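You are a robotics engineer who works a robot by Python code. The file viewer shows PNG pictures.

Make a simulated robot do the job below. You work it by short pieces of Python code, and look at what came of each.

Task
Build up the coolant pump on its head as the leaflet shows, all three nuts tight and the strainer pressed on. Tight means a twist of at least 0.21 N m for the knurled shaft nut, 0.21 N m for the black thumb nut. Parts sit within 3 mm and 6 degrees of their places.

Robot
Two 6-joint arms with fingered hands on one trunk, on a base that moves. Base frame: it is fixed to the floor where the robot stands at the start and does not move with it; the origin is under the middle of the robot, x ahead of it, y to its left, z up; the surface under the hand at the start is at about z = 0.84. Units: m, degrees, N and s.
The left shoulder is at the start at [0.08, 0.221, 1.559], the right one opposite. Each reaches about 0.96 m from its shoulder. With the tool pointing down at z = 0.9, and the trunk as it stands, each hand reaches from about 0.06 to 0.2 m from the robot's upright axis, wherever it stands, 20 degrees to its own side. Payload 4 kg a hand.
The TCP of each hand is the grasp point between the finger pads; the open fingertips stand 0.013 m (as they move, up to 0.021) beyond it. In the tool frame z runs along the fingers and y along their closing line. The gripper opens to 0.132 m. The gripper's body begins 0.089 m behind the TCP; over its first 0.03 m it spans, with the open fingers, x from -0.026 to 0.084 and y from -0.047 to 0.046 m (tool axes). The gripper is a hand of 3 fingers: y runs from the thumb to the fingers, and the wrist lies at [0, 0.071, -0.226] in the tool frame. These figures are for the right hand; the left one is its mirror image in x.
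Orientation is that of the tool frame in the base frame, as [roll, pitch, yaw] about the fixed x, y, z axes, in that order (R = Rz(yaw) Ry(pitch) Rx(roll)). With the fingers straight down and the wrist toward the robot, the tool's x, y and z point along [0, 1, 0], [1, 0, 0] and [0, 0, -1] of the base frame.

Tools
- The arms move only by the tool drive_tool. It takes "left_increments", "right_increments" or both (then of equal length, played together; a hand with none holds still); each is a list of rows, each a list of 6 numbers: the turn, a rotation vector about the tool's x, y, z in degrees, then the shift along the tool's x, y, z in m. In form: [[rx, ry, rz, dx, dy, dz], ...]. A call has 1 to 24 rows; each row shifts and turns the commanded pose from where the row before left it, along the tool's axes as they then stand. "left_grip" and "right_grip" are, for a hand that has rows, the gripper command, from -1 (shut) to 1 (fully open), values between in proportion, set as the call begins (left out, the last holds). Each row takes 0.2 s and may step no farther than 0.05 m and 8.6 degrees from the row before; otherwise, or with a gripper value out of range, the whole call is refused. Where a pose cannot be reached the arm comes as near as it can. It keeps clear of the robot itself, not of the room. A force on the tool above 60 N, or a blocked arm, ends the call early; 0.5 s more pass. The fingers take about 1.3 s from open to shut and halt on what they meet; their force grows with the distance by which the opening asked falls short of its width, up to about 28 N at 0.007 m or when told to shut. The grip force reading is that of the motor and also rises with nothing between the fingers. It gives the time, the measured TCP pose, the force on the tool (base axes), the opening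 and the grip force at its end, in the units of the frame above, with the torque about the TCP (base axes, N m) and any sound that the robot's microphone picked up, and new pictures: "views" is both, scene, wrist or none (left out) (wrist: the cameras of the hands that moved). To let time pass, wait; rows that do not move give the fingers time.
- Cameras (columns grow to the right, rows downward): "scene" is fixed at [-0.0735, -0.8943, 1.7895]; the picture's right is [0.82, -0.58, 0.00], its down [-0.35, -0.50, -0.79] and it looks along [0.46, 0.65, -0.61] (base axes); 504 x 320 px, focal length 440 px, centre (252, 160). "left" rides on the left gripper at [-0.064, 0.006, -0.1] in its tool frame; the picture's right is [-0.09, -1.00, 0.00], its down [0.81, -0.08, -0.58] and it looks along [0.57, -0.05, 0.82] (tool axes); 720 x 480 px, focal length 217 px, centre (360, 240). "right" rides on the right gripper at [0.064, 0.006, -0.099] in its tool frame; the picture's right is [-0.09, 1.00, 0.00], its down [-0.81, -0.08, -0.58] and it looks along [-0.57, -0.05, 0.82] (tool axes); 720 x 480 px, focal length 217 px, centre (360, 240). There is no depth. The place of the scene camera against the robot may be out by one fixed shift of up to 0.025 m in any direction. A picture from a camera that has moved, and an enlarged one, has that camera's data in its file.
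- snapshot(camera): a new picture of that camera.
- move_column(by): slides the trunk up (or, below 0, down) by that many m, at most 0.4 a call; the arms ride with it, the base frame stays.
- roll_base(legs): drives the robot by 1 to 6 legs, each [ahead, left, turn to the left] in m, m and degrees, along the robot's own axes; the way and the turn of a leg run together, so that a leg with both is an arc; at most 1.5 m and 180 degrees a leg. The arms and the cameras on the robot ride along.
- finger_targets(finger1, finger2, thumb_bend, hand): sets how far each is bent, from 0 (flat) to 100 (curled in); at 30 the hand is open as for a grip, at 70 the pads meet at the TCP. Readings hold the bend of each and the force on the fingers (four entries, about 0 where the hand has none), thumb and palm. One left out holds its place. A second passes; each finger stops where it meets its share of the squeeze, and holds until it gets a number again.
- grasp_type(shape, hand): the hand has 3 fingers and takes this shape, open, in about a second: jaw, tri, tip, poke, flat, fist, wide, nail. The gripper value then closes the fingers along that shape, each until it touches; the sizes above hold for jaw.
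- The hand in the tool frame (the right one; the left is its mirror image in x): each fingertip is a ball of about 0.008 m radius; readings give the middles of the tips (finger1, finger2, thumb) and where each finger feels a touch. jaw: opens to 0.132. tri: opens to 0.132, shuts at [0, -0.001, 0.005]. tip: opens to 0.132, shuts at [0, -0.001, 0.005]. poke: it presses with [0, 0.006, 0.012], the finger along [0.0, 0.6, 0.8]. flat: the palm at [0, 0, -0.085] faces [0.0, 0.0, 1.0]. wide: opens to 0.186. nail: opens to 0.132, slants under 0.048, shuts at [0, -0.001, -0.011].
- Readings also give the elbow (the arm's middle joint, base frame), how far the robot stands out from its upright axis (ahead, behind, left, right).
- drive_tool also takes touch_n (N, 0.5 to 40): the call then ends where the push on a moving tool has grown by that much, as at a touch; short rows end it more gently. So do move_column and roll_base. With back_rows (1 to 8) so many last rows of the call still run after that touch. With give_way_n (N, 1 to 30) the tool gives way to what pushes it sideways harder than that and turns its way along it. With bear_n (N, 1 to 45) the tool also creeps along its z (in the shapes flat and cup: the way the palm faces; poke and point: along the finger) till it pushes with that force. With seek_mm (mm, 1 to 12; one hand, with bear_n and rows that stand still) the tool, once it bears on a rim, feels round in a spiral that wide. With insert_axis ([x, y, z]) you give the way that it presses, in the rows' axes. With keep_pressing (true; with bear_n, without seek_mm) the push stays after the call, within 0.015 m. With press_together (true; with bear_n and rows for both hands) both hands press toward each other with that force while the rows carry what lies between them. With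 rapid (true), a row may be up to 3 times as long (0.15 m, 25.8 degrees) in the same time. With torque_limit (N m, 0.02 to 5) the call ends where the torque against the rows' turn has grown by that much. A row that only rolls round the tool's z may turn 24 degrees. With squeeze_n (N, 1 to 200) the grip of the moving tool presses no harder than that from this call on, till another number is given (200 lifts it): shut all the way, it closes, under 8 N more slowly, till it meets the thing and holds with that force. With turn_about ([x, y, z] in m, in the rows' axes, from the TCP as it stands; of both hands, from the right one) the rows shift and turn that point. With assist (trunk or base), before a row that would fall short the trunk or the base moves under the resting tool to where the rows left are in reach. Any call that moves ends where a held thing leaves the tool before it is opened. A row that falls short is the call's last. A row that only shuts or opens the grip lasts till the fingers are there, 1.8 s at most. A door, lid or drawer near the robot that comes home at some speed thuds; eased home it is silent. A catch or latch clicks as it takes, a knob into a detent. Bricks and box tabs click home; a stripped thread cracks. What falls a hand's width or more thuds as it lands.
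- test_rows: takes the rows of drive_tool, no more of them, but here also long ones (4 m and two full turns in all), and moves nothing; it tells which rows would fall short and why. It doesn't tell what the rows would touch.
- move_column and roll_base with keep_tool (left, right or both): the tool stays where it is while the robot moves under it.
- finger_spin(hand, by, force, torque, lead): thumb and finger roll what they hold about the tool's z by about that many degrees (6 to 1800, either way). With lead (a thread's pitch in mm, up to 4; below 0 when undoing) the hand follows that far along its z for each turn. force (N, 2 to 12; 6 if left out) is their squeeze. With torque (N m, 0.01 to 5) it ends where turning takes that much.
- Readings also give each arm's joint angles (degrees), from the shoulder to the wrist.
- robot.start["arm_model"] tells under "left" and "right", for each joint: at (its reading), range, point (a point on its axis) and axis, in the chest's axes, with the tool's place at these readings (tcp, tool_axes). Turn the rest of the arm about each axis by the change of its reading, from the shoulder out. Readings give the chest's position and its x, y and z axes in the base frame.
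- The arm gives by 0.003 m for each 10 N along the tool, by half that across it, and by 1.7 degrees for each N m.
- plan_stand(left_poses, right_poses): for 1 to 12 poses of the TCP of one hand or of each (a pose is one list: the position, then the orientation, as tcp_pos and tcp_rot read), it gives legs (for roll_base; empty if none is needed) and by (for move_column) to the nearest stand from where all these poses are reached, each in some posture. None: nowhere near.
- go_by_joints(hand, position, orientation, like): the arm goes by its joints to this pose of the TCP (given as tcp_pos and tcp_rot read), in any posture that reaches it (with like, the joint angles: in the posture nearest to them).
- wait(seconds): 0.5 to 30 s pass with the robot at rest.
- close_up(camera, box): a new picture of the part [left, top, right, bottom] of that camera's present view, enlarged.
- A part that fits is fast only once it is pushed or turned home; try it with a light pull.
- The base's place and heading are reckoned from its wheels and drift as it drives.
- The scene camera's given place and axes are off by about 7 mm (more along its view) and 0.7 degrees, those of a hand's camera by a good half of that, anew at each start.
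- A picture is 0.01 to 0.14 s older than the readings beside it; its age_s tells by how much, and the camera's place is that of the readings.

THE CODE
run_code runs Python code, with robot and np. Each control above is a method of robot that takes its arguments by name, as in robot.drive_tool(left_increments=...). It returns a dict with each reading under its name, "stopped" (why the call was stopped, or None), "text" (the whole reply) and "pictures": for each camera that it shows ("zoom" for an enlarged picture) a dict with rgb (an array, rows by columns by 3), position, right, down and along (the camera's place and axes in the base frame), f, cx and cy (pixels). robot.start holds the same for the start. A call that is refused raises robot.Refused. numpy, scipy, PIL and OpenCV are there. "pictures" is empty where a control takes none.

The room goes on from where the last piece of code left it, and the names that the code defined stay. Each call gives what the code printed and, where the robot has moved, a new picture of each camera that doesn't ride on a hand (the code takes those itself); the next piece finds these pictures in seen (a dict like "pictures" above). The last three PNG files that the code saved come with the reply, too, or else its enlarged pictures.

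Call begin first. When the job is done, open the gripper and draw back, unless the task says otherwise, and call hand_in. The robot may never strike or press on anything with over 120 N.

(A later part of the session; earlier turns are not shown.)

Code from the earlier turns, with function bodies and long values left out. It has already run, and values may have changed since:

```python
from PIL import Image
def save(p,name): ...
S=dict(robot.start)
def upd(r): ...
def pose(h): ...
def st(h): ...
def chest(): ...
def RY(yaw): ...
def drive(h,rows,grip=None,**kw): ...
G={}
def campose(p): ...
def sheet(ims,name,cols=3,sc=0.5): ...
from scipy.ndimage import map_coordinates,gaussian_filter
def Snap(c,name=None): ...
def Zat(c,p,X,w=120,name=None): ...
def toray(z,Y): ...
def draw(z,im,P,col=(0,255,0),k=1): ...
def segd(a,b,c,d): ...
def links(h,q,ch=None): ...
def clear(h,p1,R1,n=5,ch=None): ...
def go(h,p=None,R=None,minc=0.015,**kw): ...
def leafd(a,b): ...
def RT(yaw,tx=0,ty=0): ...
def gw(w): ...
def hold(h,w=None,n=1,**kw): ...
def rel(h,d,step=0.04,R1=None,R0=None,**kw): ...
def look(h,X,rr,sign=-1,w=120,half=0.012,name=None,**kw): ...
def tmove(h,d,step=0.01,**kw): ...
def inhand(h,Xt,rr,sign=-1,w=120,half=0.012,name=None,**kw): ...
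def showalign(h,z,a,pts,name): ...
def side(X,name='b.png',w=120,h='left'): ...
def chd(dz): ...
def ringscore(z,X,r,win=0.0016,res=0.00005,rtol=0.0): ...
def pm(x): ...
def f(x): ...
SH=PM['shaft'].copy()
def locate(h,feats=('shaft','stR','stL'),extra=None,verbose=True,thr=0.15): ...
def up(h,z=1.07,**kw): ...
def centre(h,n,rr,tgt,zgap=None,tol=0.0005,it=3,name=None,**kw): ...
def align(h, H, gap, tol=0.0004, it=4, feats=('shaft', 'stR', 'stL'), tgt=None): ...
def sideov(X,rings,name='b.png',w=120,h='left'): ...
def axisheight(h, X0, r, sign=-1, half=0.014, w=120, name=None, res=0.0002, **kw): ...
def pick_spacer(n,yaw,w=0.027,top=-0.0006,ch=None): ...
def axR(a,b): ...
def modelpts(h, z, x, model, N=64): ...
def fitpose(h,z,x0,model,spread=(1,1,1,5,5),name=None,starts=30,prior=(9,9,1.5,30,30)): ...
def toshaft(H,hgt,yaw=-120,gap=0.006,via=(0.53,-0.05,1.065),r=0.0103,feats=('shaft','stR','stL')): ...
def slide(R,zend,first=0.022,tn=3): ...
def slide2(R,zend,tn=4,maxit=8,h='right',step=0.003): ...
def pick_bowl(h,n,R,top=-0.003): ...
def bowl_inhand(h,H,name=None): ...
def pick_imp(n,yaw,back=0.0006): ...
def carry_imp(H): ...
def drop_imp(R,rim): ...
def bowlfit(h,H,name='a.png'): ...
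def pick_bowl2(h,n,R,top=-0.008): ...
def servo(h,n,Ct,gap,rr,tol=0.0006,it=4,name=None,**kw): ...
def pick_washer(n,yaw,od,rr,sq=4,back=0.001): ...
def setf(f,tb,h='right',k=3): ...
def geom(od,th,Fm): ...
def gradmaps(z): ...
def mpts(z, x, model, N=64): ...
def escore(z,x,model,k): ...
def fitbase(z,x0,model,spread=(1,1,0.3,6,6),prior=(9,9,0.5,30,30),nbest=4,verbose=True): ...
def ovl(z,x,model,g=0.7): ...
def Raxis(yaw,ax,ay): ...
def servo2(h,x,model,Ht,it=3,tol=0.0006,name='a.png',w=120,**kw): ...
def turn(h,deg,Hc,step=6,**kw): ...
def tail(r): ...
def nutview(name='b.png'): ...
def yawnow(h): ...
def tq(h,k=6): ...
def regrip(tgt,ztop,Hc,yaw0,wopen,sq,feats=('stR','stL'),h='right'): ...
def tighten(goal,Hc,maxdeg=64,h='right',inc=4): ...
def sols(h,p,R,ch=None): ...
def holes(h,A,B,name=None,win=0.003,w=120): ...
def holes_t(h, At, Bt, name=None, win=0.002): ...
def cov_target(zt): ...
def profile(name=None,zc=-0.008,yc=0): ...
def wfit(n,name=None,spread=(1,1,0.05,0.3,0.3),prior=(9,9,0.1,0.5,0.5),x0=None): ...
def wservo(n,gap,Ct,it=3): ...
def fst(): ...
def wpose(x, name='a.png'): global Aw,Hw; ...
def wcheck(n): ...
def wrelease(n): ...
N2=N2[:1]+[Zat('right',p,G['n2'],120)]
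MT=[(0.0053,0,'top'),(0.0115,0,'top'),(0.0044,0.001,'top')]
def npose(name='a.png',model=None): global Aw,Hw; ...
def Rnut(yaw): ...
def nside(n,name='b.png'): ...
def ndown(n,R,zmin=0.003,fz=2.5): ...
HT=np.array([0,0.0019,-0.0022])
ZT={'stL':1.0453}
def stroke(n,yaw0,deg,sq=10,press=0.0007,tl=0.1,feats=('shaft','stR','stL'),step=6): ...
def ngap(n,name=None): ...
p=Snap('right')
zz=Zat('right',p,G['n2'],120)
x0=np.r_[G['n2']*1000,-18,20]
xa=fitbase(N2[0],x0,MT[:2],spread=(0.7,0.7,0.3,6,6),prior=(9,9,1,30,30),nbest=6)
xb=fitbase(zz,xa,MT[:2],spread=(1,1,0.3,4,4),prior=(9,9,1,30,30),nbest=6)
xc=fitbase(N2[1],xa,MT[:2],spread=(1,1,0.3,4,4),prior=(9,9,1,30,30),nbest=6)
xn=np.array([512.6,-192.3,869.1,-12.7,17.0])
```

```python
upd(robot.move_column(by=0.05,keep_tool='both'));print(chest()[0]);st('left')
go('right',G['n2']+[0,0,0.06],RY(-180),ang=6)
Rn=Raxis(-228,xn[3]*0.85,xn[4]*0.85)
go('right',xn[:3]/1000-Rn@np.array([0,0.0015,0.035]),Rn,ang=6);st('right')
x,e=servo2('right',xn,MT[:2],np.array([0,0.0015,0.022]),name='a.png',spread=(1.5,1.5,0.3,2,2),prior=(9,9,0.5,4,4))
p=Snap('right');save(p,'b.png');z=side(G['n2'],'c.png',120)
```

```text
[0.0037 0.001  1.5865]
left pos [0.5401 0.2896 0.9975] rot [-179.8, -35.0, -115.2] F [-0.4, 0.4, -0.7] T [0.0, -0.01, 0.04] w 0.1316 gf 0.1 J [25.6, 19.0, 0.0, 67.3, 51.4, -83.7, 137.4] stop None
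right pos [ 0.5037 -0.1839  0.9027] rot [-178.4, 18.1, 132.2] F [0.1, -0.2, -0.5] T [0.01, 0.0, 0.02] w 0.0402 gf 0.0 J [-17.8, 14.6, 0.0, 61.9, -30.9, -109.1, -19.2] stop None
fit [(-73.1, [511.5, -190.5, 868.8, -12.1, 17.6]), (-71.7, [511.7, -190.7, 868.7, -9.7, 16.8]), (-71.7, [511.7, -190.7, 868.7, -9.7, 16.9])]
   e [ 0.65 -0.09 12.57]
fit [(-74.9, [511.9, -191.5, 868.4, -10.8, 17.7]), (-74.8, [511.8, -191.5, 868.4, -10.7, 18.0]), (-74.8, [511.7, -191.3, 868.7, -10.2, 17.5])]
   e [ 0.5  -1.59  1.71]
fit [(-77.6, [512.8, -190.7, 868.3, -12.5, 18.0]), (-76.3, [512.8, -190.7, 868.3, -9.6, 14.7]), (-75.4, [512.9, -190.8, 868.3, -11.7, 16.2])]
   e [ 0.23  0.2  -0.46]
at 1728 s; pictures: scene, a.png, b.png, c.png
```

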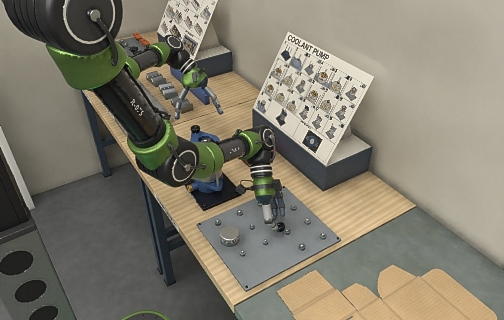

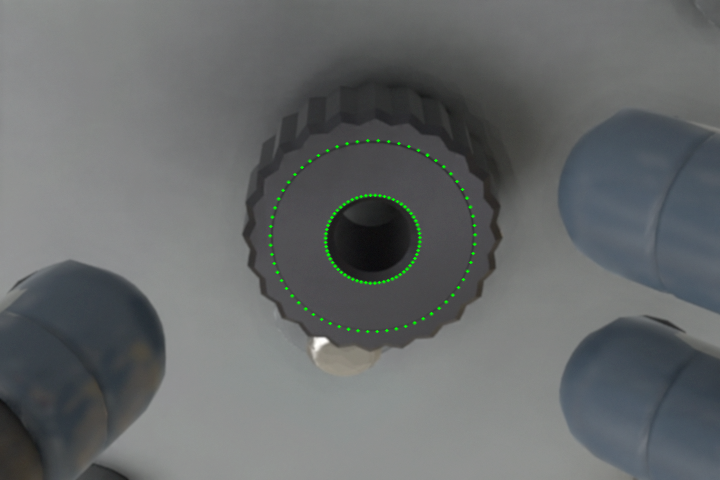

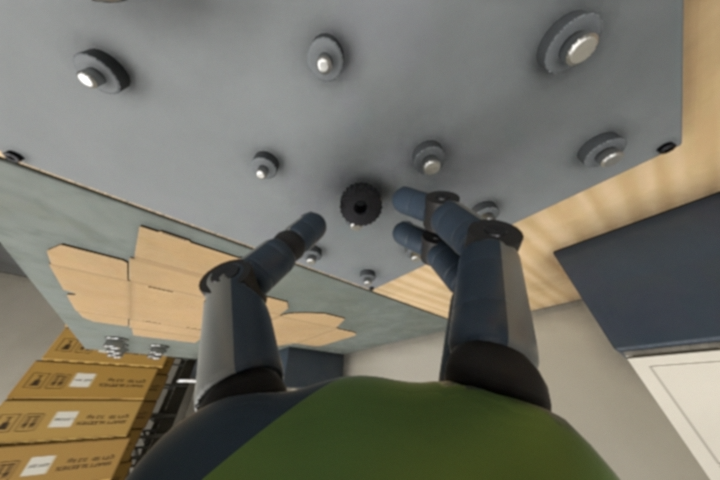

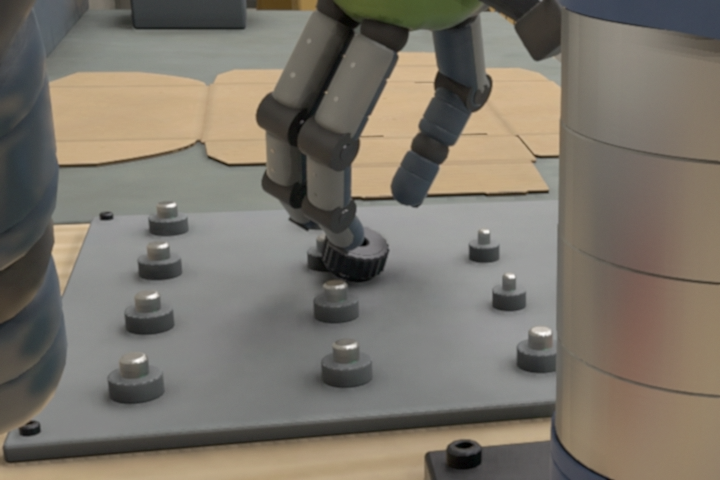

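```python
def pclear(h):
    q=S[h+'_joint angles'];return sorted((round(segd(a,b,SH+[0,0,0.02],SH-[0,0,0.15])-r-0.05,3),nm) for nm,a,b,r in links(h,q,None))[:2]
print(pclear('right'),S['right_elbow'])
r=tmove('right',[0,0,0.0225],step=0.003,touch_n=2.5);hold('right',n=3);st('right');fst();print(pclear('right'))
p=Snap('right');z=Zat('right',p,x[:3]/1000,120);x=fitbase(z,x,MT[:2],spread=(1,1,0.3,2,2),prior=(9,9,0.5,4,4));t,R=z['tool'];print(R.T@(x[:3]/1000-t)*1000)
Image.fromarray(ovl(z,x,MT[:2],0.6)).save('a.png');z=side(G['n2'],'c.png',120)
```

```text
[(np.float64(0.089), 'fore'), (np.float64(0.089), 'wrist')] [0.2115, -0.1813, 1.2372]
right pos [ 0.5122 -0.1924  0.8677] rot [-178.2, 17.8, 132.2] F [0.7, -0.1, 0.7] T [0.03, 0.0, -0.01] w 0.0402 gf 0.0 J [-16.3, 18.3, 0.0, 50.1, -30.4, -101.6, -16.2] stop None
F [0.24, 0.06, 0.21] ff [0.5, 0.1, 0.1, 0.0, 0.0, 0.0] [[0.0161, 0.0282, 0.015], None, None] [58.0, 58.0, 58.0]
[(np.float64(0.091), 'fore'), (np.float64(0.091), 'wrist')]
fit [(-71.4, [513.2, -190.0, 868.2, -13.0, 18.1]), (-71.4, [513.1, -190.0, 868.2, -13.0, 18.1]), (-71.4, [513.1, -190.0, 868.2, -13.0, 18.1])]
[ 0.1816  2.5732 -0.9263]
at 1731 s; pictures: scene, a.png, c.png
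```

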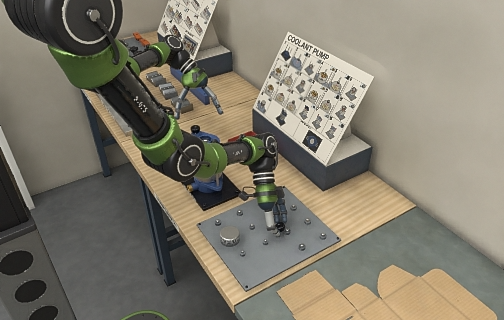

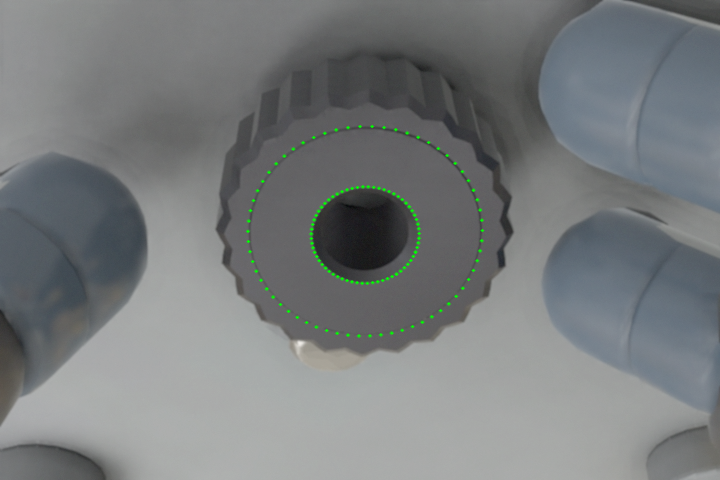

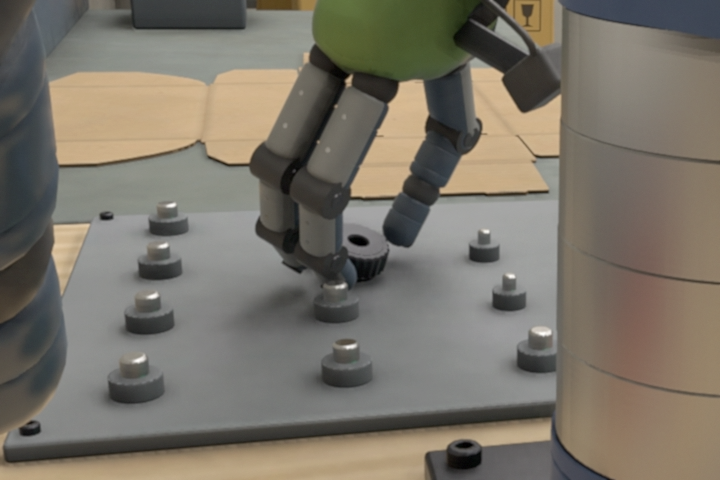

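```python
tmove('right',[0,0.0007,-0.0002])
drive('right',[[0]*6],grip=-1,squeeze_n=10);hold('right',n=4);fst();print(S['right_fingertips'])
Hw=np.array([0.0002,0.0019,-0.0008]);Aw=np.array([0,0,-1.]);x=npose(None)
rel('right',[-0.001,0.001,0.012],step=0.003);hold('right',n=3);fst();x=npose(None)
rel('right',[0,0,0.012],step=0.004);upd(robot.wait(seconds=2));fst();x=npose('a.png');z=side(pose('right')[0],'c.png',120)
```

```text
F [0.31, -0.1, 0.09] ff [3.5, 4.2, 0.0, 0.0, 7.3, 0.0] [[0.0083, 0.0137, 0.0047], [-0.0075, 0.016, 0.0058], [-0.0011, -0.0137, 0.0044]] [64.0, 63.0, 63.0]
[[0.0115, 0.019, 0.0049], [-0.0119, 0.0189, 0.006], [0.0002, -0.0204, 0.0037]]
fit [(-66.7, [513.7, -191.8, 866.7, -10.3, 14.9]), (-66.7, [513.7, -191.8, 866.7, -10.3, 14.9]), (-66.7, [513.7, -191.8, 866.7, -10.2, 14.9])]
  Hw [-0.7   1.89  0.39] tilt about x -0.6 y 0.1
F [-0.06, 0.11, -0.79] ff [4.9, 5.5, 0.0, 0.0, 9.9, 0.1] [[0.0078, 0.0134, 0.0048], [-0.0077, 0.0141, 0.0061], [-0.001, -0.0122, 0.0044]] [64.0, 63.0, 63.0]
fit [(-65.6, [512.3, -191.7, 878.8, -9.2, 16.4]), (-64.3, [512.0, -191.1, 879.4, -11.2, 15.6]), (-64.3, [512.0, -191.1, 879.4, -11.3, 15.1])]
  Hw [-1.65  1.87  1.77] tilt about x -2.3 y 0.6
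F [0.0, 0.09, -0.74] ff [4.6, 5.8, 0.1, 0.0, 9.9, 0.0] [[0.0084, 0.0143, 0.0052], [-0.0087, 0.0144, 0.0044], [-0.0017, -0.0142, 0.0038]] [64.0, 64.0, 63.0]
fit [(-68.4, [511.9, -192.3, 891.0, -10.5, 16.4]), (-65.8, [512.0, -192.4, 891.0, -11.6, 19.9]), (-65.8, [512.0, -192.4, 890.9, -11.6, 19.9])]
  Hw [-1.62  1.53  1.84] tilt about x -1.4 y 1.4
at 1739 s; pictures: scene, a.png, c.png
```

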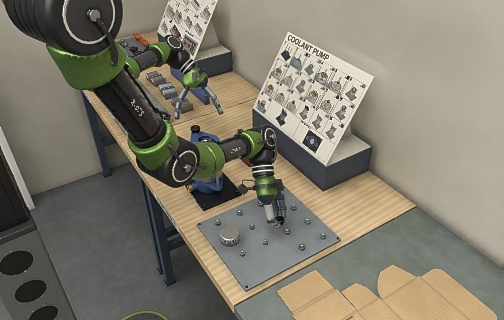

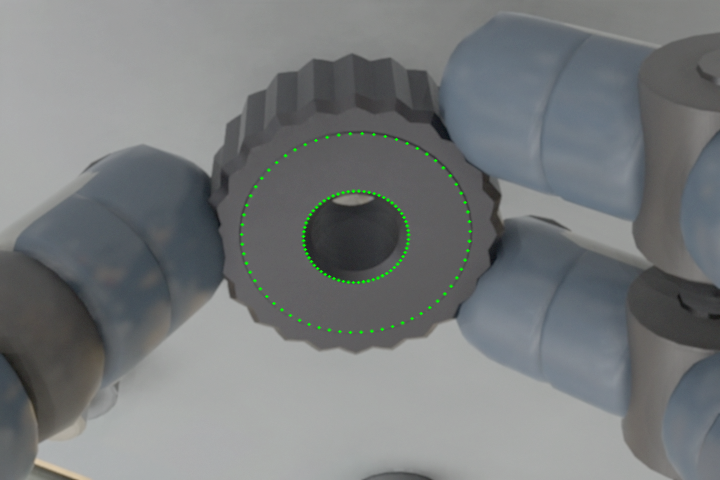

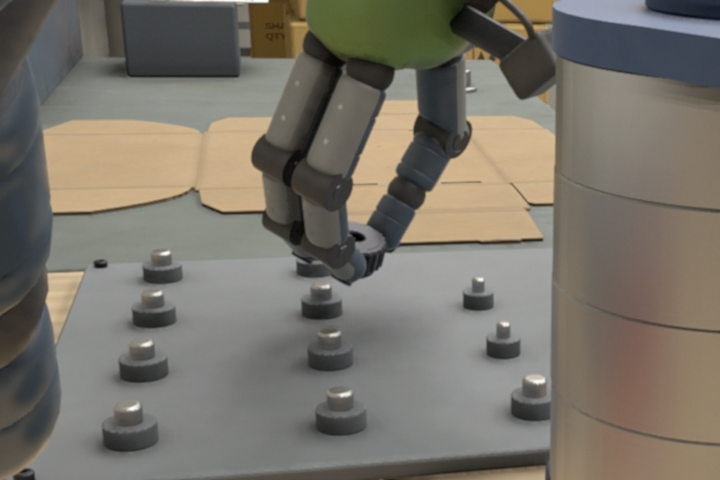

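```python
R1=Rnut(-170);Pn=np.array([0.465,-0.275,0.8655])
go('right',np.array([0.495,-0.23,0.897])-Rnut(-205)@Hw,Rnut(-205),step=0.01,ang=4)
go('right',Pn+[0,0,0.02]-R1@Hw,R1,step=0.012,ang=5);hold('right',n=2);fst();x=npose(None)
R1=Rnut(-170);go('right',Pn+[0,0,0.006]-R1@Hw,R1,step=0.005)
r=rel('right',[0,0,-0.01],step=0.001,touch_n=2,R0=R1);hold('right',n=3);st('right');fst();x=npose('a.png')
drive('right',[[0]*6],grip=gw(0.038));hold('right',n=2);z=side(Pn,'c.png',120)
```

```text
F [0.06, 0.03, -0.77] ff [4.7, 5.9, 0.0, 0.0, 9.7, 0.0] [[0.0077, 0.0138, 0.0042], [-0.0082, 0.0141, 0.0049], [-0.0008, -0.0139, 0.0041]] [64.0, 64.0, 63.0]
fit [(-64.4, [465.1, -277.4, 884.2, -1.4, 0.3]), (-64.4, [465.1, -277.4, 884.3, -1.4, 0.3]), (-64.4, [465.1, -277.4, 884.3, -1.4, 0.3])]
  Hw [-1.91  1.49  1.98] tilt about x -1.7 y 2.6
right pos [ 0.4608 -0.2773  0.8649] rot [177.9, -2.5, -169.9] F [-1.2, -0.3, 1.7] T [-0.01, 0.02, 0.02] w 0.0224 gf 9.7 J [-1.2, 2.8, 0.0, 73.0, -39.2, -75.2, -89.6] stop None
F [0.1, -0.09, -0.12] ff [5.0, 6.2, 0.0, 0.0, 9.8, 0.0] [[0.0075, 0.0138, 0.0049], [-0.0085, 0.0138, 0.0051], [-0.0011, -0.0137, 0.0035]] [64.0, 64.0, 63.0]
fit [(-65.0, [462.4, -274.4, 863.0, -0.3, -0.8]), (-65.0, [462.4, -274.4, 863.0, -0.3, -0.8]), (-65.0, [462.3, -274.4, 863.0, -0.3, -0.7])]
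  Hw [-1.74  1.55  1.72] tilt about x -1.4 y 2.9
at 1751 s; pictures: scene, a.png, c.png
```

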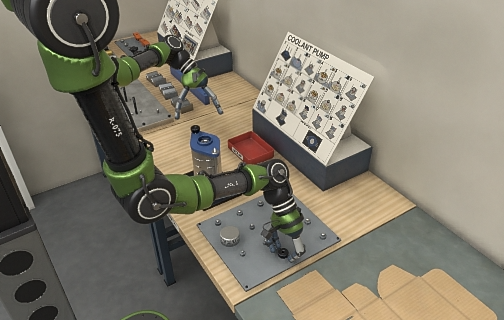

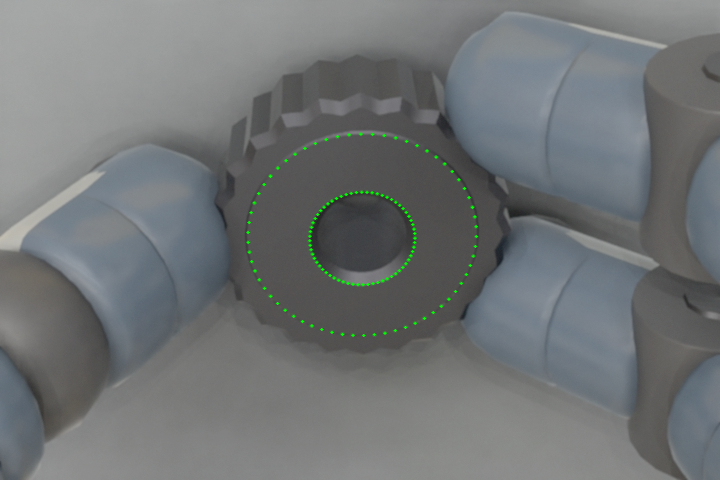

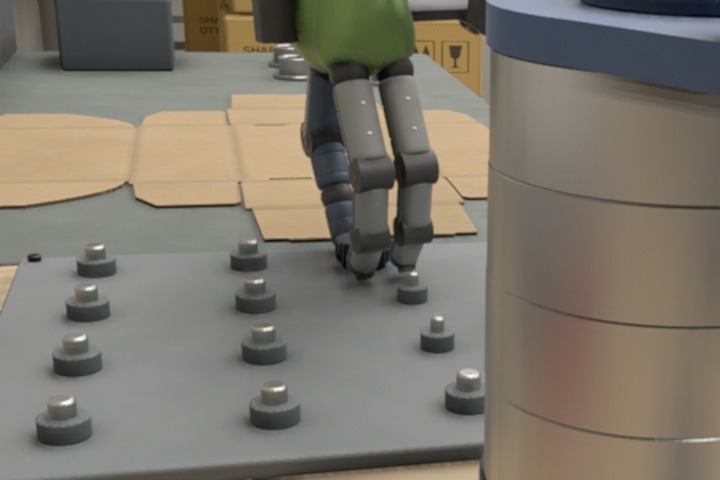

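```python
t,R=pose('right');Pn=np.array([0.4615,-0.2752,0.8657]);Rn=RY(-165)
go('right',Pn-Rn@np.array([0,0.0015,0.002]),Rn,step=0.004,ang=3)
x,e=servo2('right',np.r_[Pn*1000,0,0],MT[:2],np.array([0,0.0015,-0.002]),it=4,name=None,spread=(1,1,0.1,0.5,0.5),prior=(9,9,0.15,1,1));st('right')
drive('right',[[0]*6],grip=-1,squeeze_n=10);hold('right',n=4);fst();print(S['right_fingertips'])
tmove('right',[0,0,-0.025],step=0.005);hold('right',n=3);fst()
Hw=np.array([0,0.0019,-0.002]);Aw=np.array([0,0,-1.]);x=npose()
```

```text
fit [(-64.8, [461.6, -274.2, 865.7, -0.1, -0.0]), (-64.8, [461.6, -274.2, 865.7, -0.1, -0.0]), (-64.8, [461.6, -274.2, 865.7, -0.1, -0.0])]
   e [0.76 0.53 4.37]
fit [(-61.9, [461.0, -273.2, 865.7, 0.5, 0.6]), (-61.9, [461.1, -273.3, 865.7, 0.5, 0.3]), (-61.9, [461.1, -273.3, 865.7, 0.5, 0.3])]
   e [-0.74  0.07  0.12]
fit [(-62.4, [461.0, -273.3, 865.7, 0.6, 1.1]), (-62.4, [461.0, -273.3, 865.7, 0.6, 1.1]), (-62.4, [461.0, -273.3, 865.7, 0.6, 1.1])]
   e [-0.56  0.25  0.02]
fit [(-63.9, [461.9, -272.5, 865.7, -0.3, 0.3]), (-63.9, [461.9, -272.5, 865.7, -0.3, 0.3]), (-63.0, [462.1, -272.5, 865.7, 1.2, 0.9])]
   e [ 0.68  0.14 -0.02]
right pos [ 0.4636 -0.2745  0.8638] rot [-179.9, 0.0, -165.0] F [0.4, 0.1, -0.4] T [-0.03, 0.02, -0.01] w 0.0379 gf 0.1 J [-2.1, 0.4, 0.0, 75.3, -41.6, -70.8, -90.2] stop None
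F [0.12, -0.09, -0.1] ff [3.8, 5.5, 0.0, 0.0, 8.6, 0.1] [[0.0078, 0.0136, 0.0048], [-0.0081, 0.0141, 0.0054], [0.0011, -0.0138, 0.0039]] [64.0, 64.0, 63.0]
[[0.0128, 0.0183, 0.0049], [-0.0119, 0.0188, 0.0058], [-0.0002, -0.0195, 0.0046]]
F [-0.01, 0.03, -0.66] ff [4.1, 5.5, 0.1, 0.1, 9.0, 0.1] [[0.0079, 0.0142, 0.0051], [-0.0082, 0.0131, 0.0051], [0.0008, -0.0142, 0.004]] [64.0, 64.0, 63.0]
fit [(-64.5, [461.7, -272.0, 890.0, -0.8, 1.2]), (-64.5, [461.7, -272.0, 890.0, -0.8, 1.2]), (-62.3, [462.2, -272.0, 889.2, -1.0, -0.1])]
  Hw [ 0.57  1.66 -2.18] tilt about x -1.3 y 0.5
at 1759 s; pictures: scene, a.png
```

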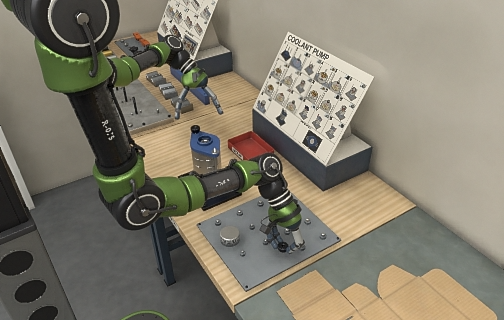

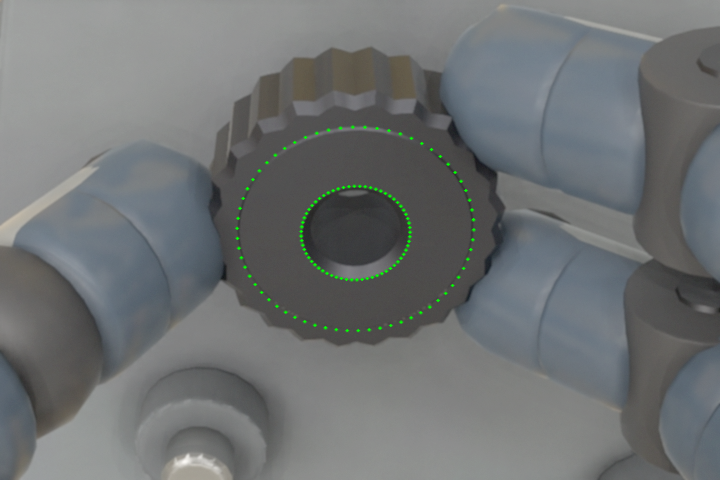

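```python
go('right',[0.46,-0.22,1.0],RY(-135),step=0.03)
go('right',[0.455,-0.08,1.08],RY(-110),step=0.03)
R1=Rnut(-105)
go('right',G['stR']+[0,0,0.045]-R1@Hw,R1,step=0.03);st('right');x=npose('a.png')
t,R=align('right',Hw,0.032,tgt=G['stR'],tol=0.0006,it=3,feats=('shaft','stR'))
t,R=align('right',Hw,0.0205,tgt=G['stR'],tol=0.0006,it=3,feats=('shaft',))
nside('stR');p=Snap('right');save(p,'c.png')
for yaw in(-66,-72,-78,-140,-148): print(yaw,sols('right',G['stR']+[0,0,0.003],RY(yaw)))
```

```text
right pos [0.4506 0.0374 1.0812] rot [178.7, -0.1, -104.9] F [0.6, -0.4, -0.6] T [-0.01, -0.01, 0.0] w 0.0224 gf 9.8 J [-41.9, 6.1, 0.0, 105.6, -31.7, -88.1, -129.0] stop None
fit [(-60.6, [449.7, 36.8, 1082.7, 0.1, 0.6]), (-60.6, [449.7, 36.8, 1082.7, 0.1, 0.6]), (-60.6, [449.7, 36.8, 1082.6, 0.1, 0.5])]
  Hw [ 0.76  1.43 -2.32] tilt about x -1.3 y -0.5
locate [('shaft', np.float64(0.24))] corr [-0.3  -0.15 -0.15] cost 0.2
  part-target [-0.84  0.17 44.8 ] tilt [-1.27  0.2 ]
locate [('shaft', np.float64(0.24))] corr [0.2  0.15 0.15] cost 0.1
  part-target [ 0.54  0.17 31.14] tilt [-1.3   0.04]
locate [('shaft', np.float64(0.24))] corr [0.2  0.15 0.15] cost 0.1
  part-target [ 0.54  0.17 31.14] tilt [-1.3   0.04]
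locate [('shaft', np.float64(0.24))] corr [0.76 0.11 0.18] cost 0.9
  part-target [-0.97  0.59 20.46] tilt [-1.33  0.04]
locate [('shaft', np.float64(0.24))] corr [-0.49  0.03 -0.04] cost 0.4
  part-target [ 0.48 -0.29 21.05] tilt [-1.33  0.02]
-66 [[-37, 0, 0, 105, -9, -66, -167]]
-72 [[-38, 1, 0, 104, -13, -68, -159]]
-78 [[-39, 1, 0, 104, -18, -69, -152], [-39, 1, 0, 104, 162, 69, 28]]
-140 [[-44, 11, 0, 92, -41, -102, -96], [-44, 11, 0, 92, 139, 102, 84]]
-148 [[-43, 12, 0, 90, -41, -107, -89], [-43, 12, 0, 90, 139, 107, 91]]
at 1767 s; pictures: scene, a.png, b.png, c.png
```

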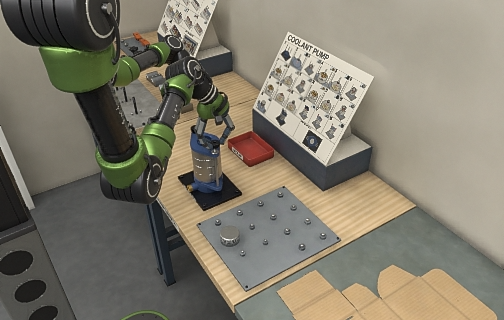

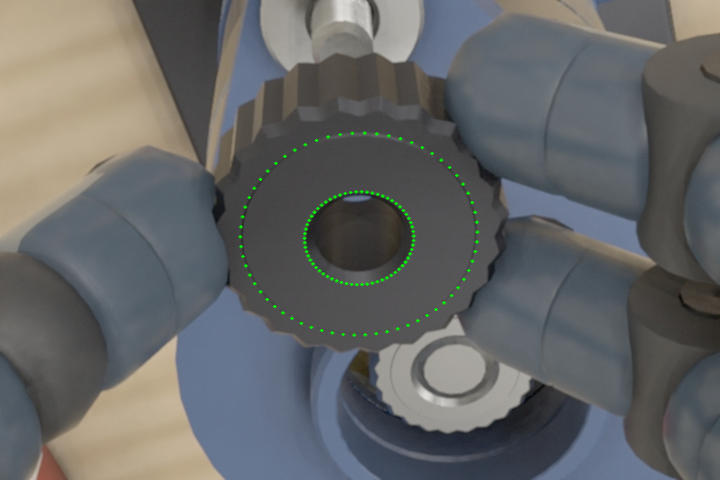

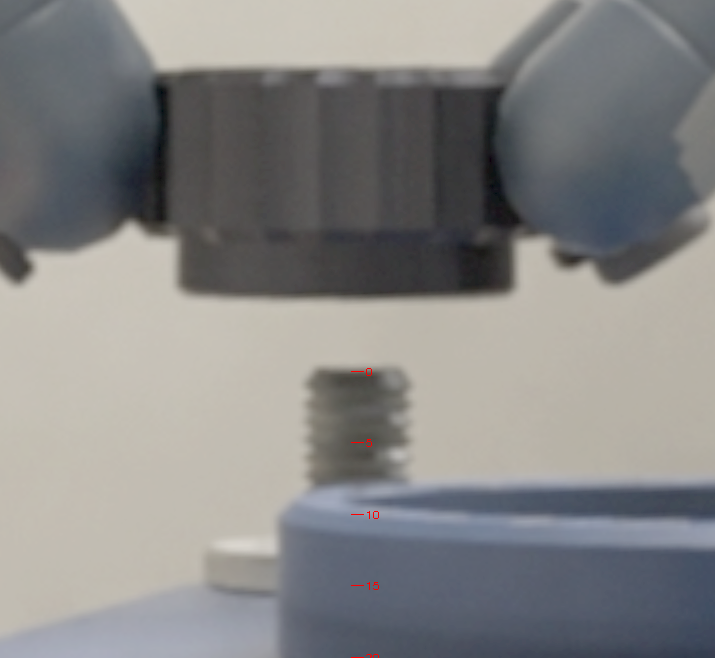

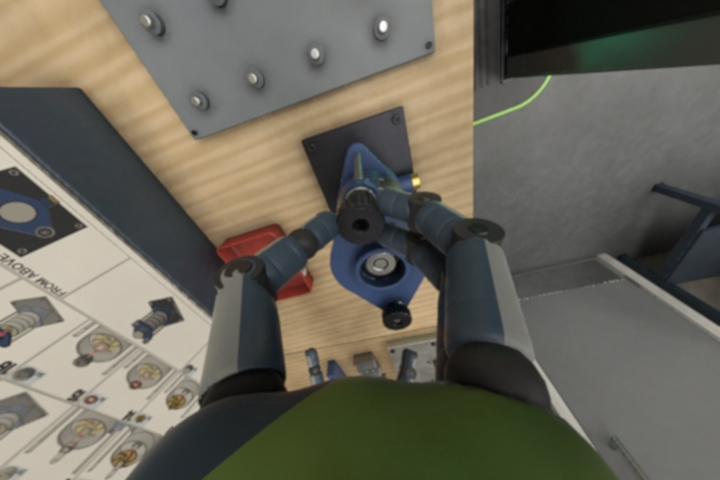

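```python
rel('right',[-0.0007,0.0003,-0.004],step=0.002,R0=R);nside('stR','c.png')
ndown('stR',R);nside('stR');x=npose('a.png');fst()
```

```text
top 19.2 [ 0.27  0.31 -0.67]
  top 16.5 [ 0.53  0.05 -0.73]
  top 12.4 [ 0.33  0.11 -0.73]
  top 11.5 [-0.28  1.12 -0.69]
  top 9.7 [-1.08  1.79 -0.86]
  top 7.8 [ 0.74 -1.56  2.08]
  top 7.5 [-0.62 -1.79  3.62]
fit [(-61.4, [449.7, 37.4, 1043.8, 2.1, 0.1]), (-61.0, [449.6, 37.3, 1044.0, 2.1, 0.4]), (-59.8, [449.5, 36.4, 1045.5, 2.3, 1.6])]
  Hw [-0.3   1.15 -1.03] tilt about x 0.8 y -0.4
F [-0.62, -1.79, 3.62] ff [5.4, 5.6, 0.0, 0.1, 8.9, 0.1] [[0.008, 0.0147, 0.0038], [-0.008, 0.0122, 0.0049], [0.0013, -0.0138, 0.0035]] [64.0, 64.0, 63.0]
at 1778 s; pictures: scene, c.png, b.png, a.png
```

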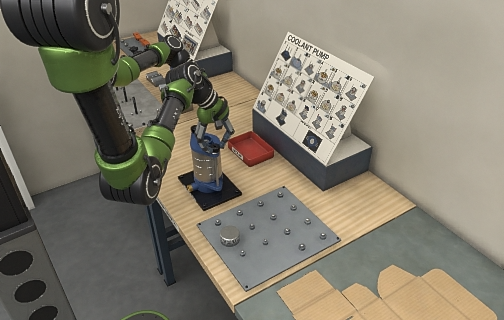

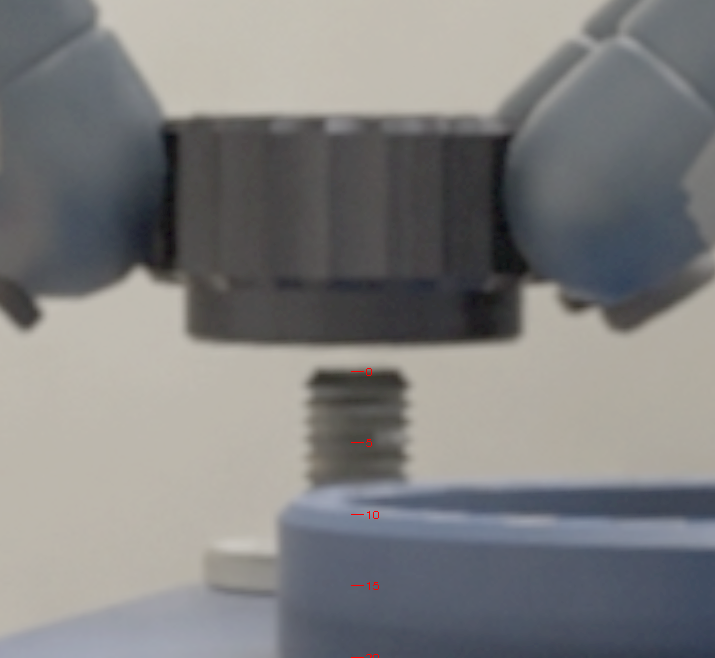

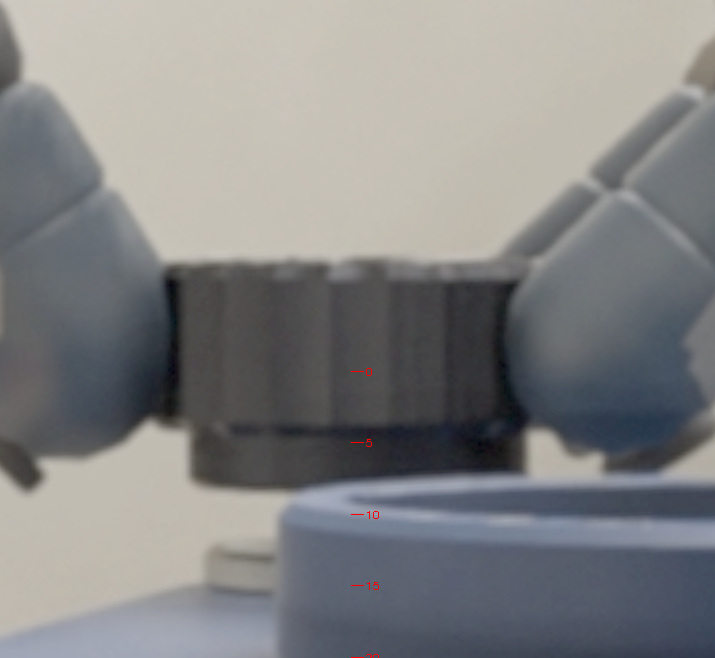

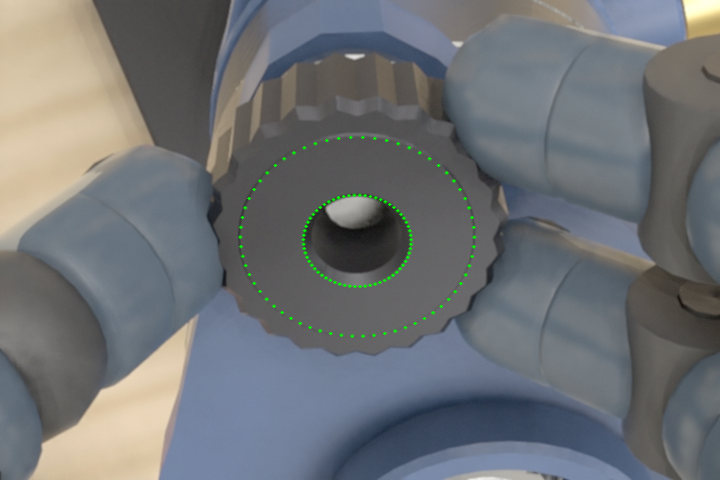

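```python
def ntop(n,name=None):
    z=side(G[n],None,120);res=0.00007
    d=np.array(G[n])-z['position'];d[2]=0;d/=np.linalg.norm(d);s_=np.array([d[1],-d[0],0]);b=np.arange(0.012,-0.022,-res)
    c,C=campose(z);I=gaussian_filter(z['rgb'].astype(float).mean(2),0.8)
    def col(a):
        P=G[n]+a*s_+b[:,None]*np.array([0,0,1.]);q=(P-c)@C
        return np.gradient(map_coordinates(I,[z['cy']+z['f']*q[:,1]/q[:,2]-0.5,z['cx']+z['f']*q[:,0]/q[:,2]-0.5],order=1))
    m=b>0;top=np.median([b[m][np.argmin(col(a)[m])] for a in(-0.008,-0.006,-0.004,0.0,0.004)])
    m=(b<-0.006)&(b>-0.0095);ref=np.median([b[m][np.argmin(col(a)[m])] for a in(0.018,0.02,0.022)])
    if name: nside(n,name)
    return round(float(top)*1000,2),round(float(top-ref)*1000,2)
print(ntop('stR'));ZT['stR']=1.0453
r=turn('right',34,HT,step=4,torque_limit=0.1);hold('right',n=3);fst();print(ntop('stR'),S['right_wrist_torque'])
for i in range(4):
    r=stroke('stR',-72,68,press=0.0008,feats=('shaft',));print('top',ntop('stR','b.png'))
    if r['stopped']: break
x=npose('a.png')
```

```text
(7.8, 15.68)
F [0.39, 1.42, 2.07] ff [5.1, 6.3, 0.0, 0.0, 8.7, 0.0] [[0.0082, 0.0145, 0.0036], [-0.0078, 0.0133, 0.0057], [0.0009, -0.0141, 0.0043]] [64.0, 64.0, 63.0]
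(7.52, 15.26) [0.02, -0.03, 0.03]
  regrip off [ 0.4 -0.7  0.4] F [0.45, 0.15, 0.09] w 0.021 ff [4.7, 5.5, 0.1, 0.0, 10.2, 0.0]
  yaw -140.2 F [-1.0, 2.61, 1.31] T [0.01, 0.01, 0.02] None
top (7.31, 15.26)
  regrip off [0.3 0.1 0.2] F [-0.05, 0.19, -0.13] w 0.0225 ff [4.4, 4.4, 0.0, 0.1, 8.3, 0.1]
  yaw -139.9 F [-0.63, 2.34, 1.48] T [0.0, 0.02, 0.04] None
top (7.1, 15.12)
  regrip off [ 0.1 -0.   0.5] F [-1.7, -0.37, 0.18] w 0.0217 ff [5.2, 4.8, 0.1, 0.0, 7.9, 0.0]
  yaw -140.0 F [-0.22, 1.01, -0.08] T [0.01, 0.05, 0.02] None
top (6.89, 14.91)
  regrip off [-0.4  0.7  0.5] F [0.39, 0.08, 0.08] w 0.0234 ff [4.6, 4.4, 0.0, 0.0, 9.5, 0.0]
  yaw -140.2 F [0.75, 1.33, -0.37] T [0.02, 0.03, 0.01] None
top (6.54, 14.56)
fit [(-59.2, [451.8, 37.8, 1042.7, -2.0, -0.1]), (-58.5, [451.0, 37.3, 1044.1, -2.3, -0.7]), (-58.3, [450.9, 37.2, 1044.3, -2.2, -0.3])]
  Hw [-1.54  1.8   0.13] tilt about x -1.4 y 1.6
at 1823 s; pictures: scene, b.png, a.png
```

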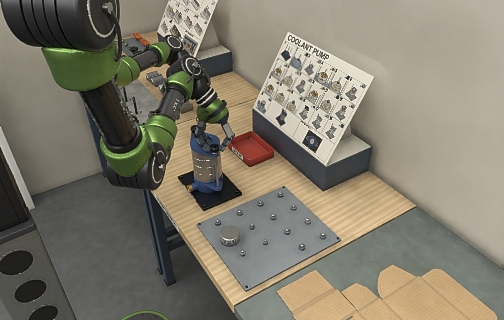

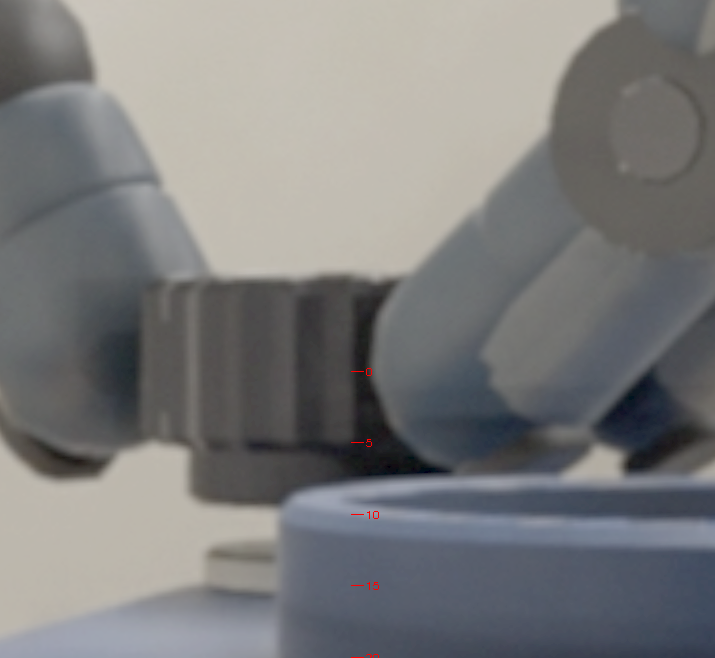

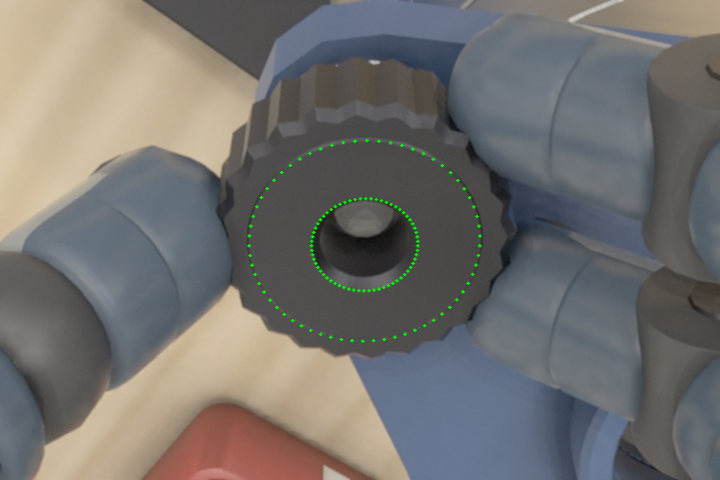

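```python
ZT['stR']=1.0442
for i in range(14):
    r=stroke('stR',-70,66,press=0.0002,tl=0.09,feats=('shaft',));g=ntop('stR','b.png');ZT['stR']-=0.00023;print('top',g)
    if r['stopped'] or np.linalg.norm(S['right_mean force'])>5: break
```

```text
regrip off [0.3 0.3 0.2] F [-0.5, -0.33, 0.15] w 0.0233 ff [4.5, 4.6, 0.1, 0.0, 8.6, 0.1]
  yaw -135.6 F [2.24, 0.32, 0.07] T [0.01, -0.03, 0.05] None
top (6.26, 14.49)
  regrip off [-0.2  0.4  0.7] F [-1.0, -0.43, -0.24] w 0.0227 ff [3.9, 4.8, 0.1, 0.1, 7.7, 0.0]
  yaw -136.2 F [-0.01, 2.59, 0.12] T [0.01, -0.01, 0.02] None
top (6.12, 14.35)
  regrip off [ 0.4 -0.3  0.2] F [0.07, -0.13, 0.07] w 0.0227 ff [3.6, 2.5, 0.0, 0.0, 6.1, 0.0]
  yaw -136.0 F [0.17, 1.47, 1.64] T [0.0, 0.0, 0.03] None
top (5.91, 14.0)
  regrip off [-0.1  0.   0.4] F [0.84, -0.9, -0.31] w 0.0228 ff [5.7, 3.8, 0.0, 0.1, 9.7, 0.0]
  yaw -136.0 F [-2.37, -1.34, 0.0] T [0.0, 0.04, 0.03] None
top (5.63, 13.65)
  regrip off [ 0.  -0.5 -0.6] F [0.91, 0.23, 0.25] w 0.0232 ff [3.7, 4.4, 0.1, 0.1, 9.2, 0.0]
  yaw -135.9 F [4.32, 1.13, 0.14] T [0.01, -0.03, 0.0] None
top (5.42, 13.51)
  regrip off [-0.1  0.4  0.2] F [1.0, 0.49, 0.0] w 0.0241 ff [2.3, 3.5, 0.0, 0.0, 7.4, 0.0]
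  yaw -136.0 F [-0.39, -0.41, -0.21] T [0.02, 0.02, 0.04] None
top (5.35, 13.37)
  regrip off [-0.4  0.5 -0.4] F [0.74, -0.29, -0.01] w 0.0238 ff [4.5, 4.4, 0.0, 0.0, 9.1, 0.0]
  yaw -135.9 F [-0.11, 2.26, -0.03] T [0.07, -0.02, 0.02] None
top (5.07, 13.16)
  regrip off [-0.1 -0.2 -0.4] F [0.79, 0.51, -0.1] w 0.0223 ff [4.9, 4.6, 0.0, 0.0, 10.4, 0.1]
  yaw -136.2 F [0.24, 1.35, 0.01] T [0.02, -0.03, 0.02] None
top (4.79, 12.88)
  regrip off [-0.5  0.4  0.4] F [-0.2, 0.05, -0.01] w 0.0209 ff [4.4, 5.1, 0.1, 0.0, 8.9, 0.1]
  yaw -135.6 F [-1.71, 0.17, -0.29] T [0.0, 0.04, 0.01] None
top (4.51, 12.53)
  regrip off [-0.4  0.3 -0.8] F [0.68, -0.41, -0.03] w 0.0219 ff [4.9, 3.6, 0.0, 0.1, 9.1, 0.0]
  yaw -136.3 F [-0.38, 0.96, 0.13] T [0.02, 0.02, 0.02] None
top (4.3, 12.32)
  regrip off [-0.6 -0.3 -0.9] F [-0.26, -0.54, 0.23] w 0.0232 ff [4.7, 3.1, 0.0, 0.0, 7.0, 0.0]
  yaw -135.8 F [-1.09, -0.63, 0.16] T [-0.03, 0.0, 0.04] None
top (4.16, 12.18)
  regrip off [ 0.2  0.1 -0.3] F [0.61, -0.03, 0.15] w 0.0201 ff [5.2, 5.4, 0.0, 0.0, 10.7, 0.0]
  yaw -136.1 F [-0.1, 2.09, -0.14] T [0.01, 0.03, 0.04] None
top (3.81, 11.97)
  regrip off [-0.1 -0.3  0.3] F [-0.09, -0.72, 0.16] w 0.0227 ff [5.3, 4.9, 0.1, 0.0, 9.3, 0.1]
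  yaw -135.8 F [0.14, 2.32, -0.01] T [0.03, -0.01, 0.02] None
top (3.53, 11.62)
  regrip off [-0.   0.5 -0.2] F [-0.06, -0.86, -0.01] w 0.0234 ff [4.7, 4.6, 0.0, 0.0, 8.5, 0.0]
  yaw -135.7 F [-1.44, -1.44, 0.03] T [-0.03, 0.01, 0.03] None
top (3.46, 11.55)
at 1963 s; pictures: scene, b.png
```

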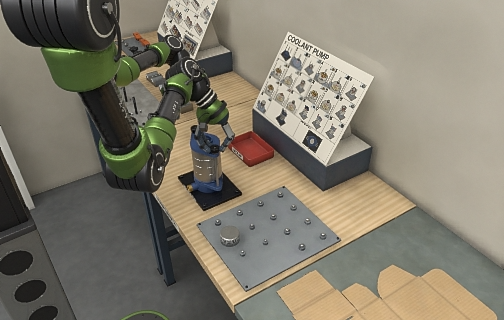

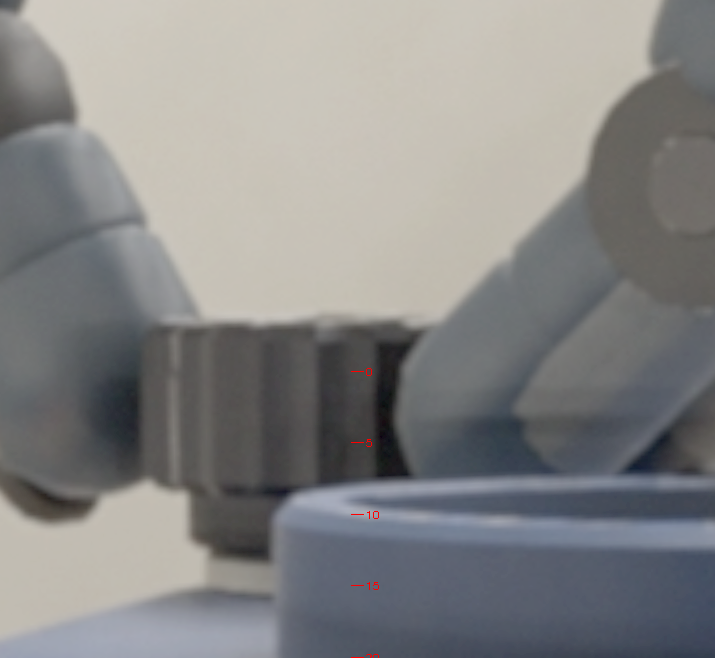

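```python
for i in range(7):
    r=stroke('stR',-70,66,sq=20,press=0.0,tl=0.10,feats=('shaft',),step=3);g=ntop('stR','b.png');ZT['stR']=max(ZT['stR']-0.0002,1.0402);T,F=tq('right',4);print('top',g,T.round(3))
    if r['stopped'] or T[2]>0.09: break
```

```text
regrip off [ 0.2  0.6 -0.1] F [0.52, -1.45, 0.05] w 0.0234 ff [10.1, 10.2, 0.2, 0.1, 18.2, 0.0]
  yaw -136.0 F [-2.25, -1.64, -0.38] T [0.03, 0.04, 0.09] None
top (3.11, 11.55) [0.    0.042 0.035]
  regrip off [ 0.8 -0.2 -0.4] F [0.73, 0.7, 0.01] w 0.0235 ff [7.1, 6.0, 0.0, 0.1, 12.8, 0.1]
  yaw -136.1 F [4.51, 2.29, 0.14] T [0.06, 0.04, 0.06] None
top (3.04, 11.34) [0.058 0.01  0.04 ]
  regrip off [ 0.7 -0.1 -0.1] F [1.0, 0.95, 0.22] w 0.0223 ff [10.0, 10.0, 0.1, 0.1, 19.9, 0.0]
  yaw -136.0 F [4.48, 2.31, -0.01] T [0.03, 0.0, 0.0] None
top (2.48, 11.06) [0.032 0.002 0.06 ]
  regrip off [-0.1  0.2  0.7] F [0.06, 0.2, 0.27] w 0.0233 ff [5.8, 6.5, 0.1, 0.0, 12.0, 0.0]
!! stopped in row 14 (right hand): the torque grew by the amount asked; the commanded pose is now the measured one
  yaw -109.9 F [-0.3, 1.35, -0.17] T [0.04, 0.04, 0.09] stopped in row 14 (right hand): the torque grew by the amount asked; the commanded pose is now the measured one
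top (2.48, 11.27) [0.028 0.02  0.075]
at 2021 s; pictures: scene, b.png
```

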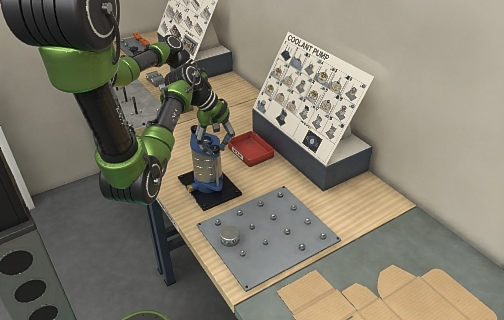

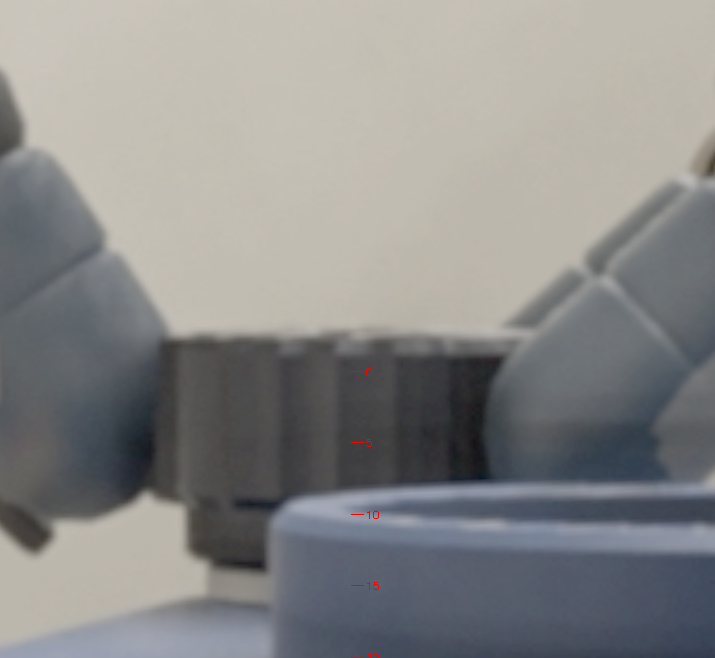

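```python
ZT['stR']=1.0404
regrip(G['stR'],ZT['stR'],HT,-72,0.037,26,feats=('shaft',));T,F=tq('right',4);print('start',T.round(3),F.round(1),S['right_finger forces'])
ok=tighten(0.15,HT,maxdeg=60,inc=3);print(ok);fst();print(ntop('stR','b.png'))
```

```text
regrip off [-0.1 -0.   0.6] F [2.62, 0.39, -0.32] w 0.0209 ff [12.9, 13.0, 0.0, 0.0, 27.6, 0.0]
start [-0.028  0.058 -0.042] [ 3.   0.5 -0.2] [13.7, 12.3, 0.1, 0.1, 26.9, 0.0]
  2.7 deg Tz 0.068 T [0.01 0.01 0.07] F [ 3.6 -0.3 -0.1] None
  5.4 deg Tz 0.122 T [0.   0.   0.12] F [ 3.4  0.2 -0.1] None
  8.9 deg Tz 0.110 T [ 0.   -0.04  0.11] F [2.9 0.1 0. ] None
  11.7 deg Tz 0.128 T [-0.    0.01  0.13] F [ 1.4 -2.   0.1] None
  14.8 deg Tz 0.133 T [ 0.   -0.02  0.13] F [ 2.8 -0.5 -0. ] None
  17.8 deg Tz 0.122 T [-0.02 -0.03  0.12] F [ 2.4 -0.4  0.1] None
  20.4 deg Tz 0.143 T [-0.   -0.02  0.14] F [ 1.3 -2.  -0. ] None
  24.0 deg Tz 0.140 T [ 0.01 -0.04  0.14] F [ 2.6 -0.1 -0.1] None
  26.8 deg Tz 0.152 T [ 0.   -0.06  0.15] F [ 3.  -0.5  0.1] None
True
F [2.91, -0.37, 0.05] ff [13.1, 11.6, 0.0, 0.0, 25.8, 0.0] [[0.0099, 0.0128, 0.0053], [-0.0094, 0.0128, 0.0052], [-0.0002, -0.0131, 0.0046]] [65.0, 64.0, 64.0]
(3.18, 11.2)
at 2056 s; pictures: scene, b.png
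```

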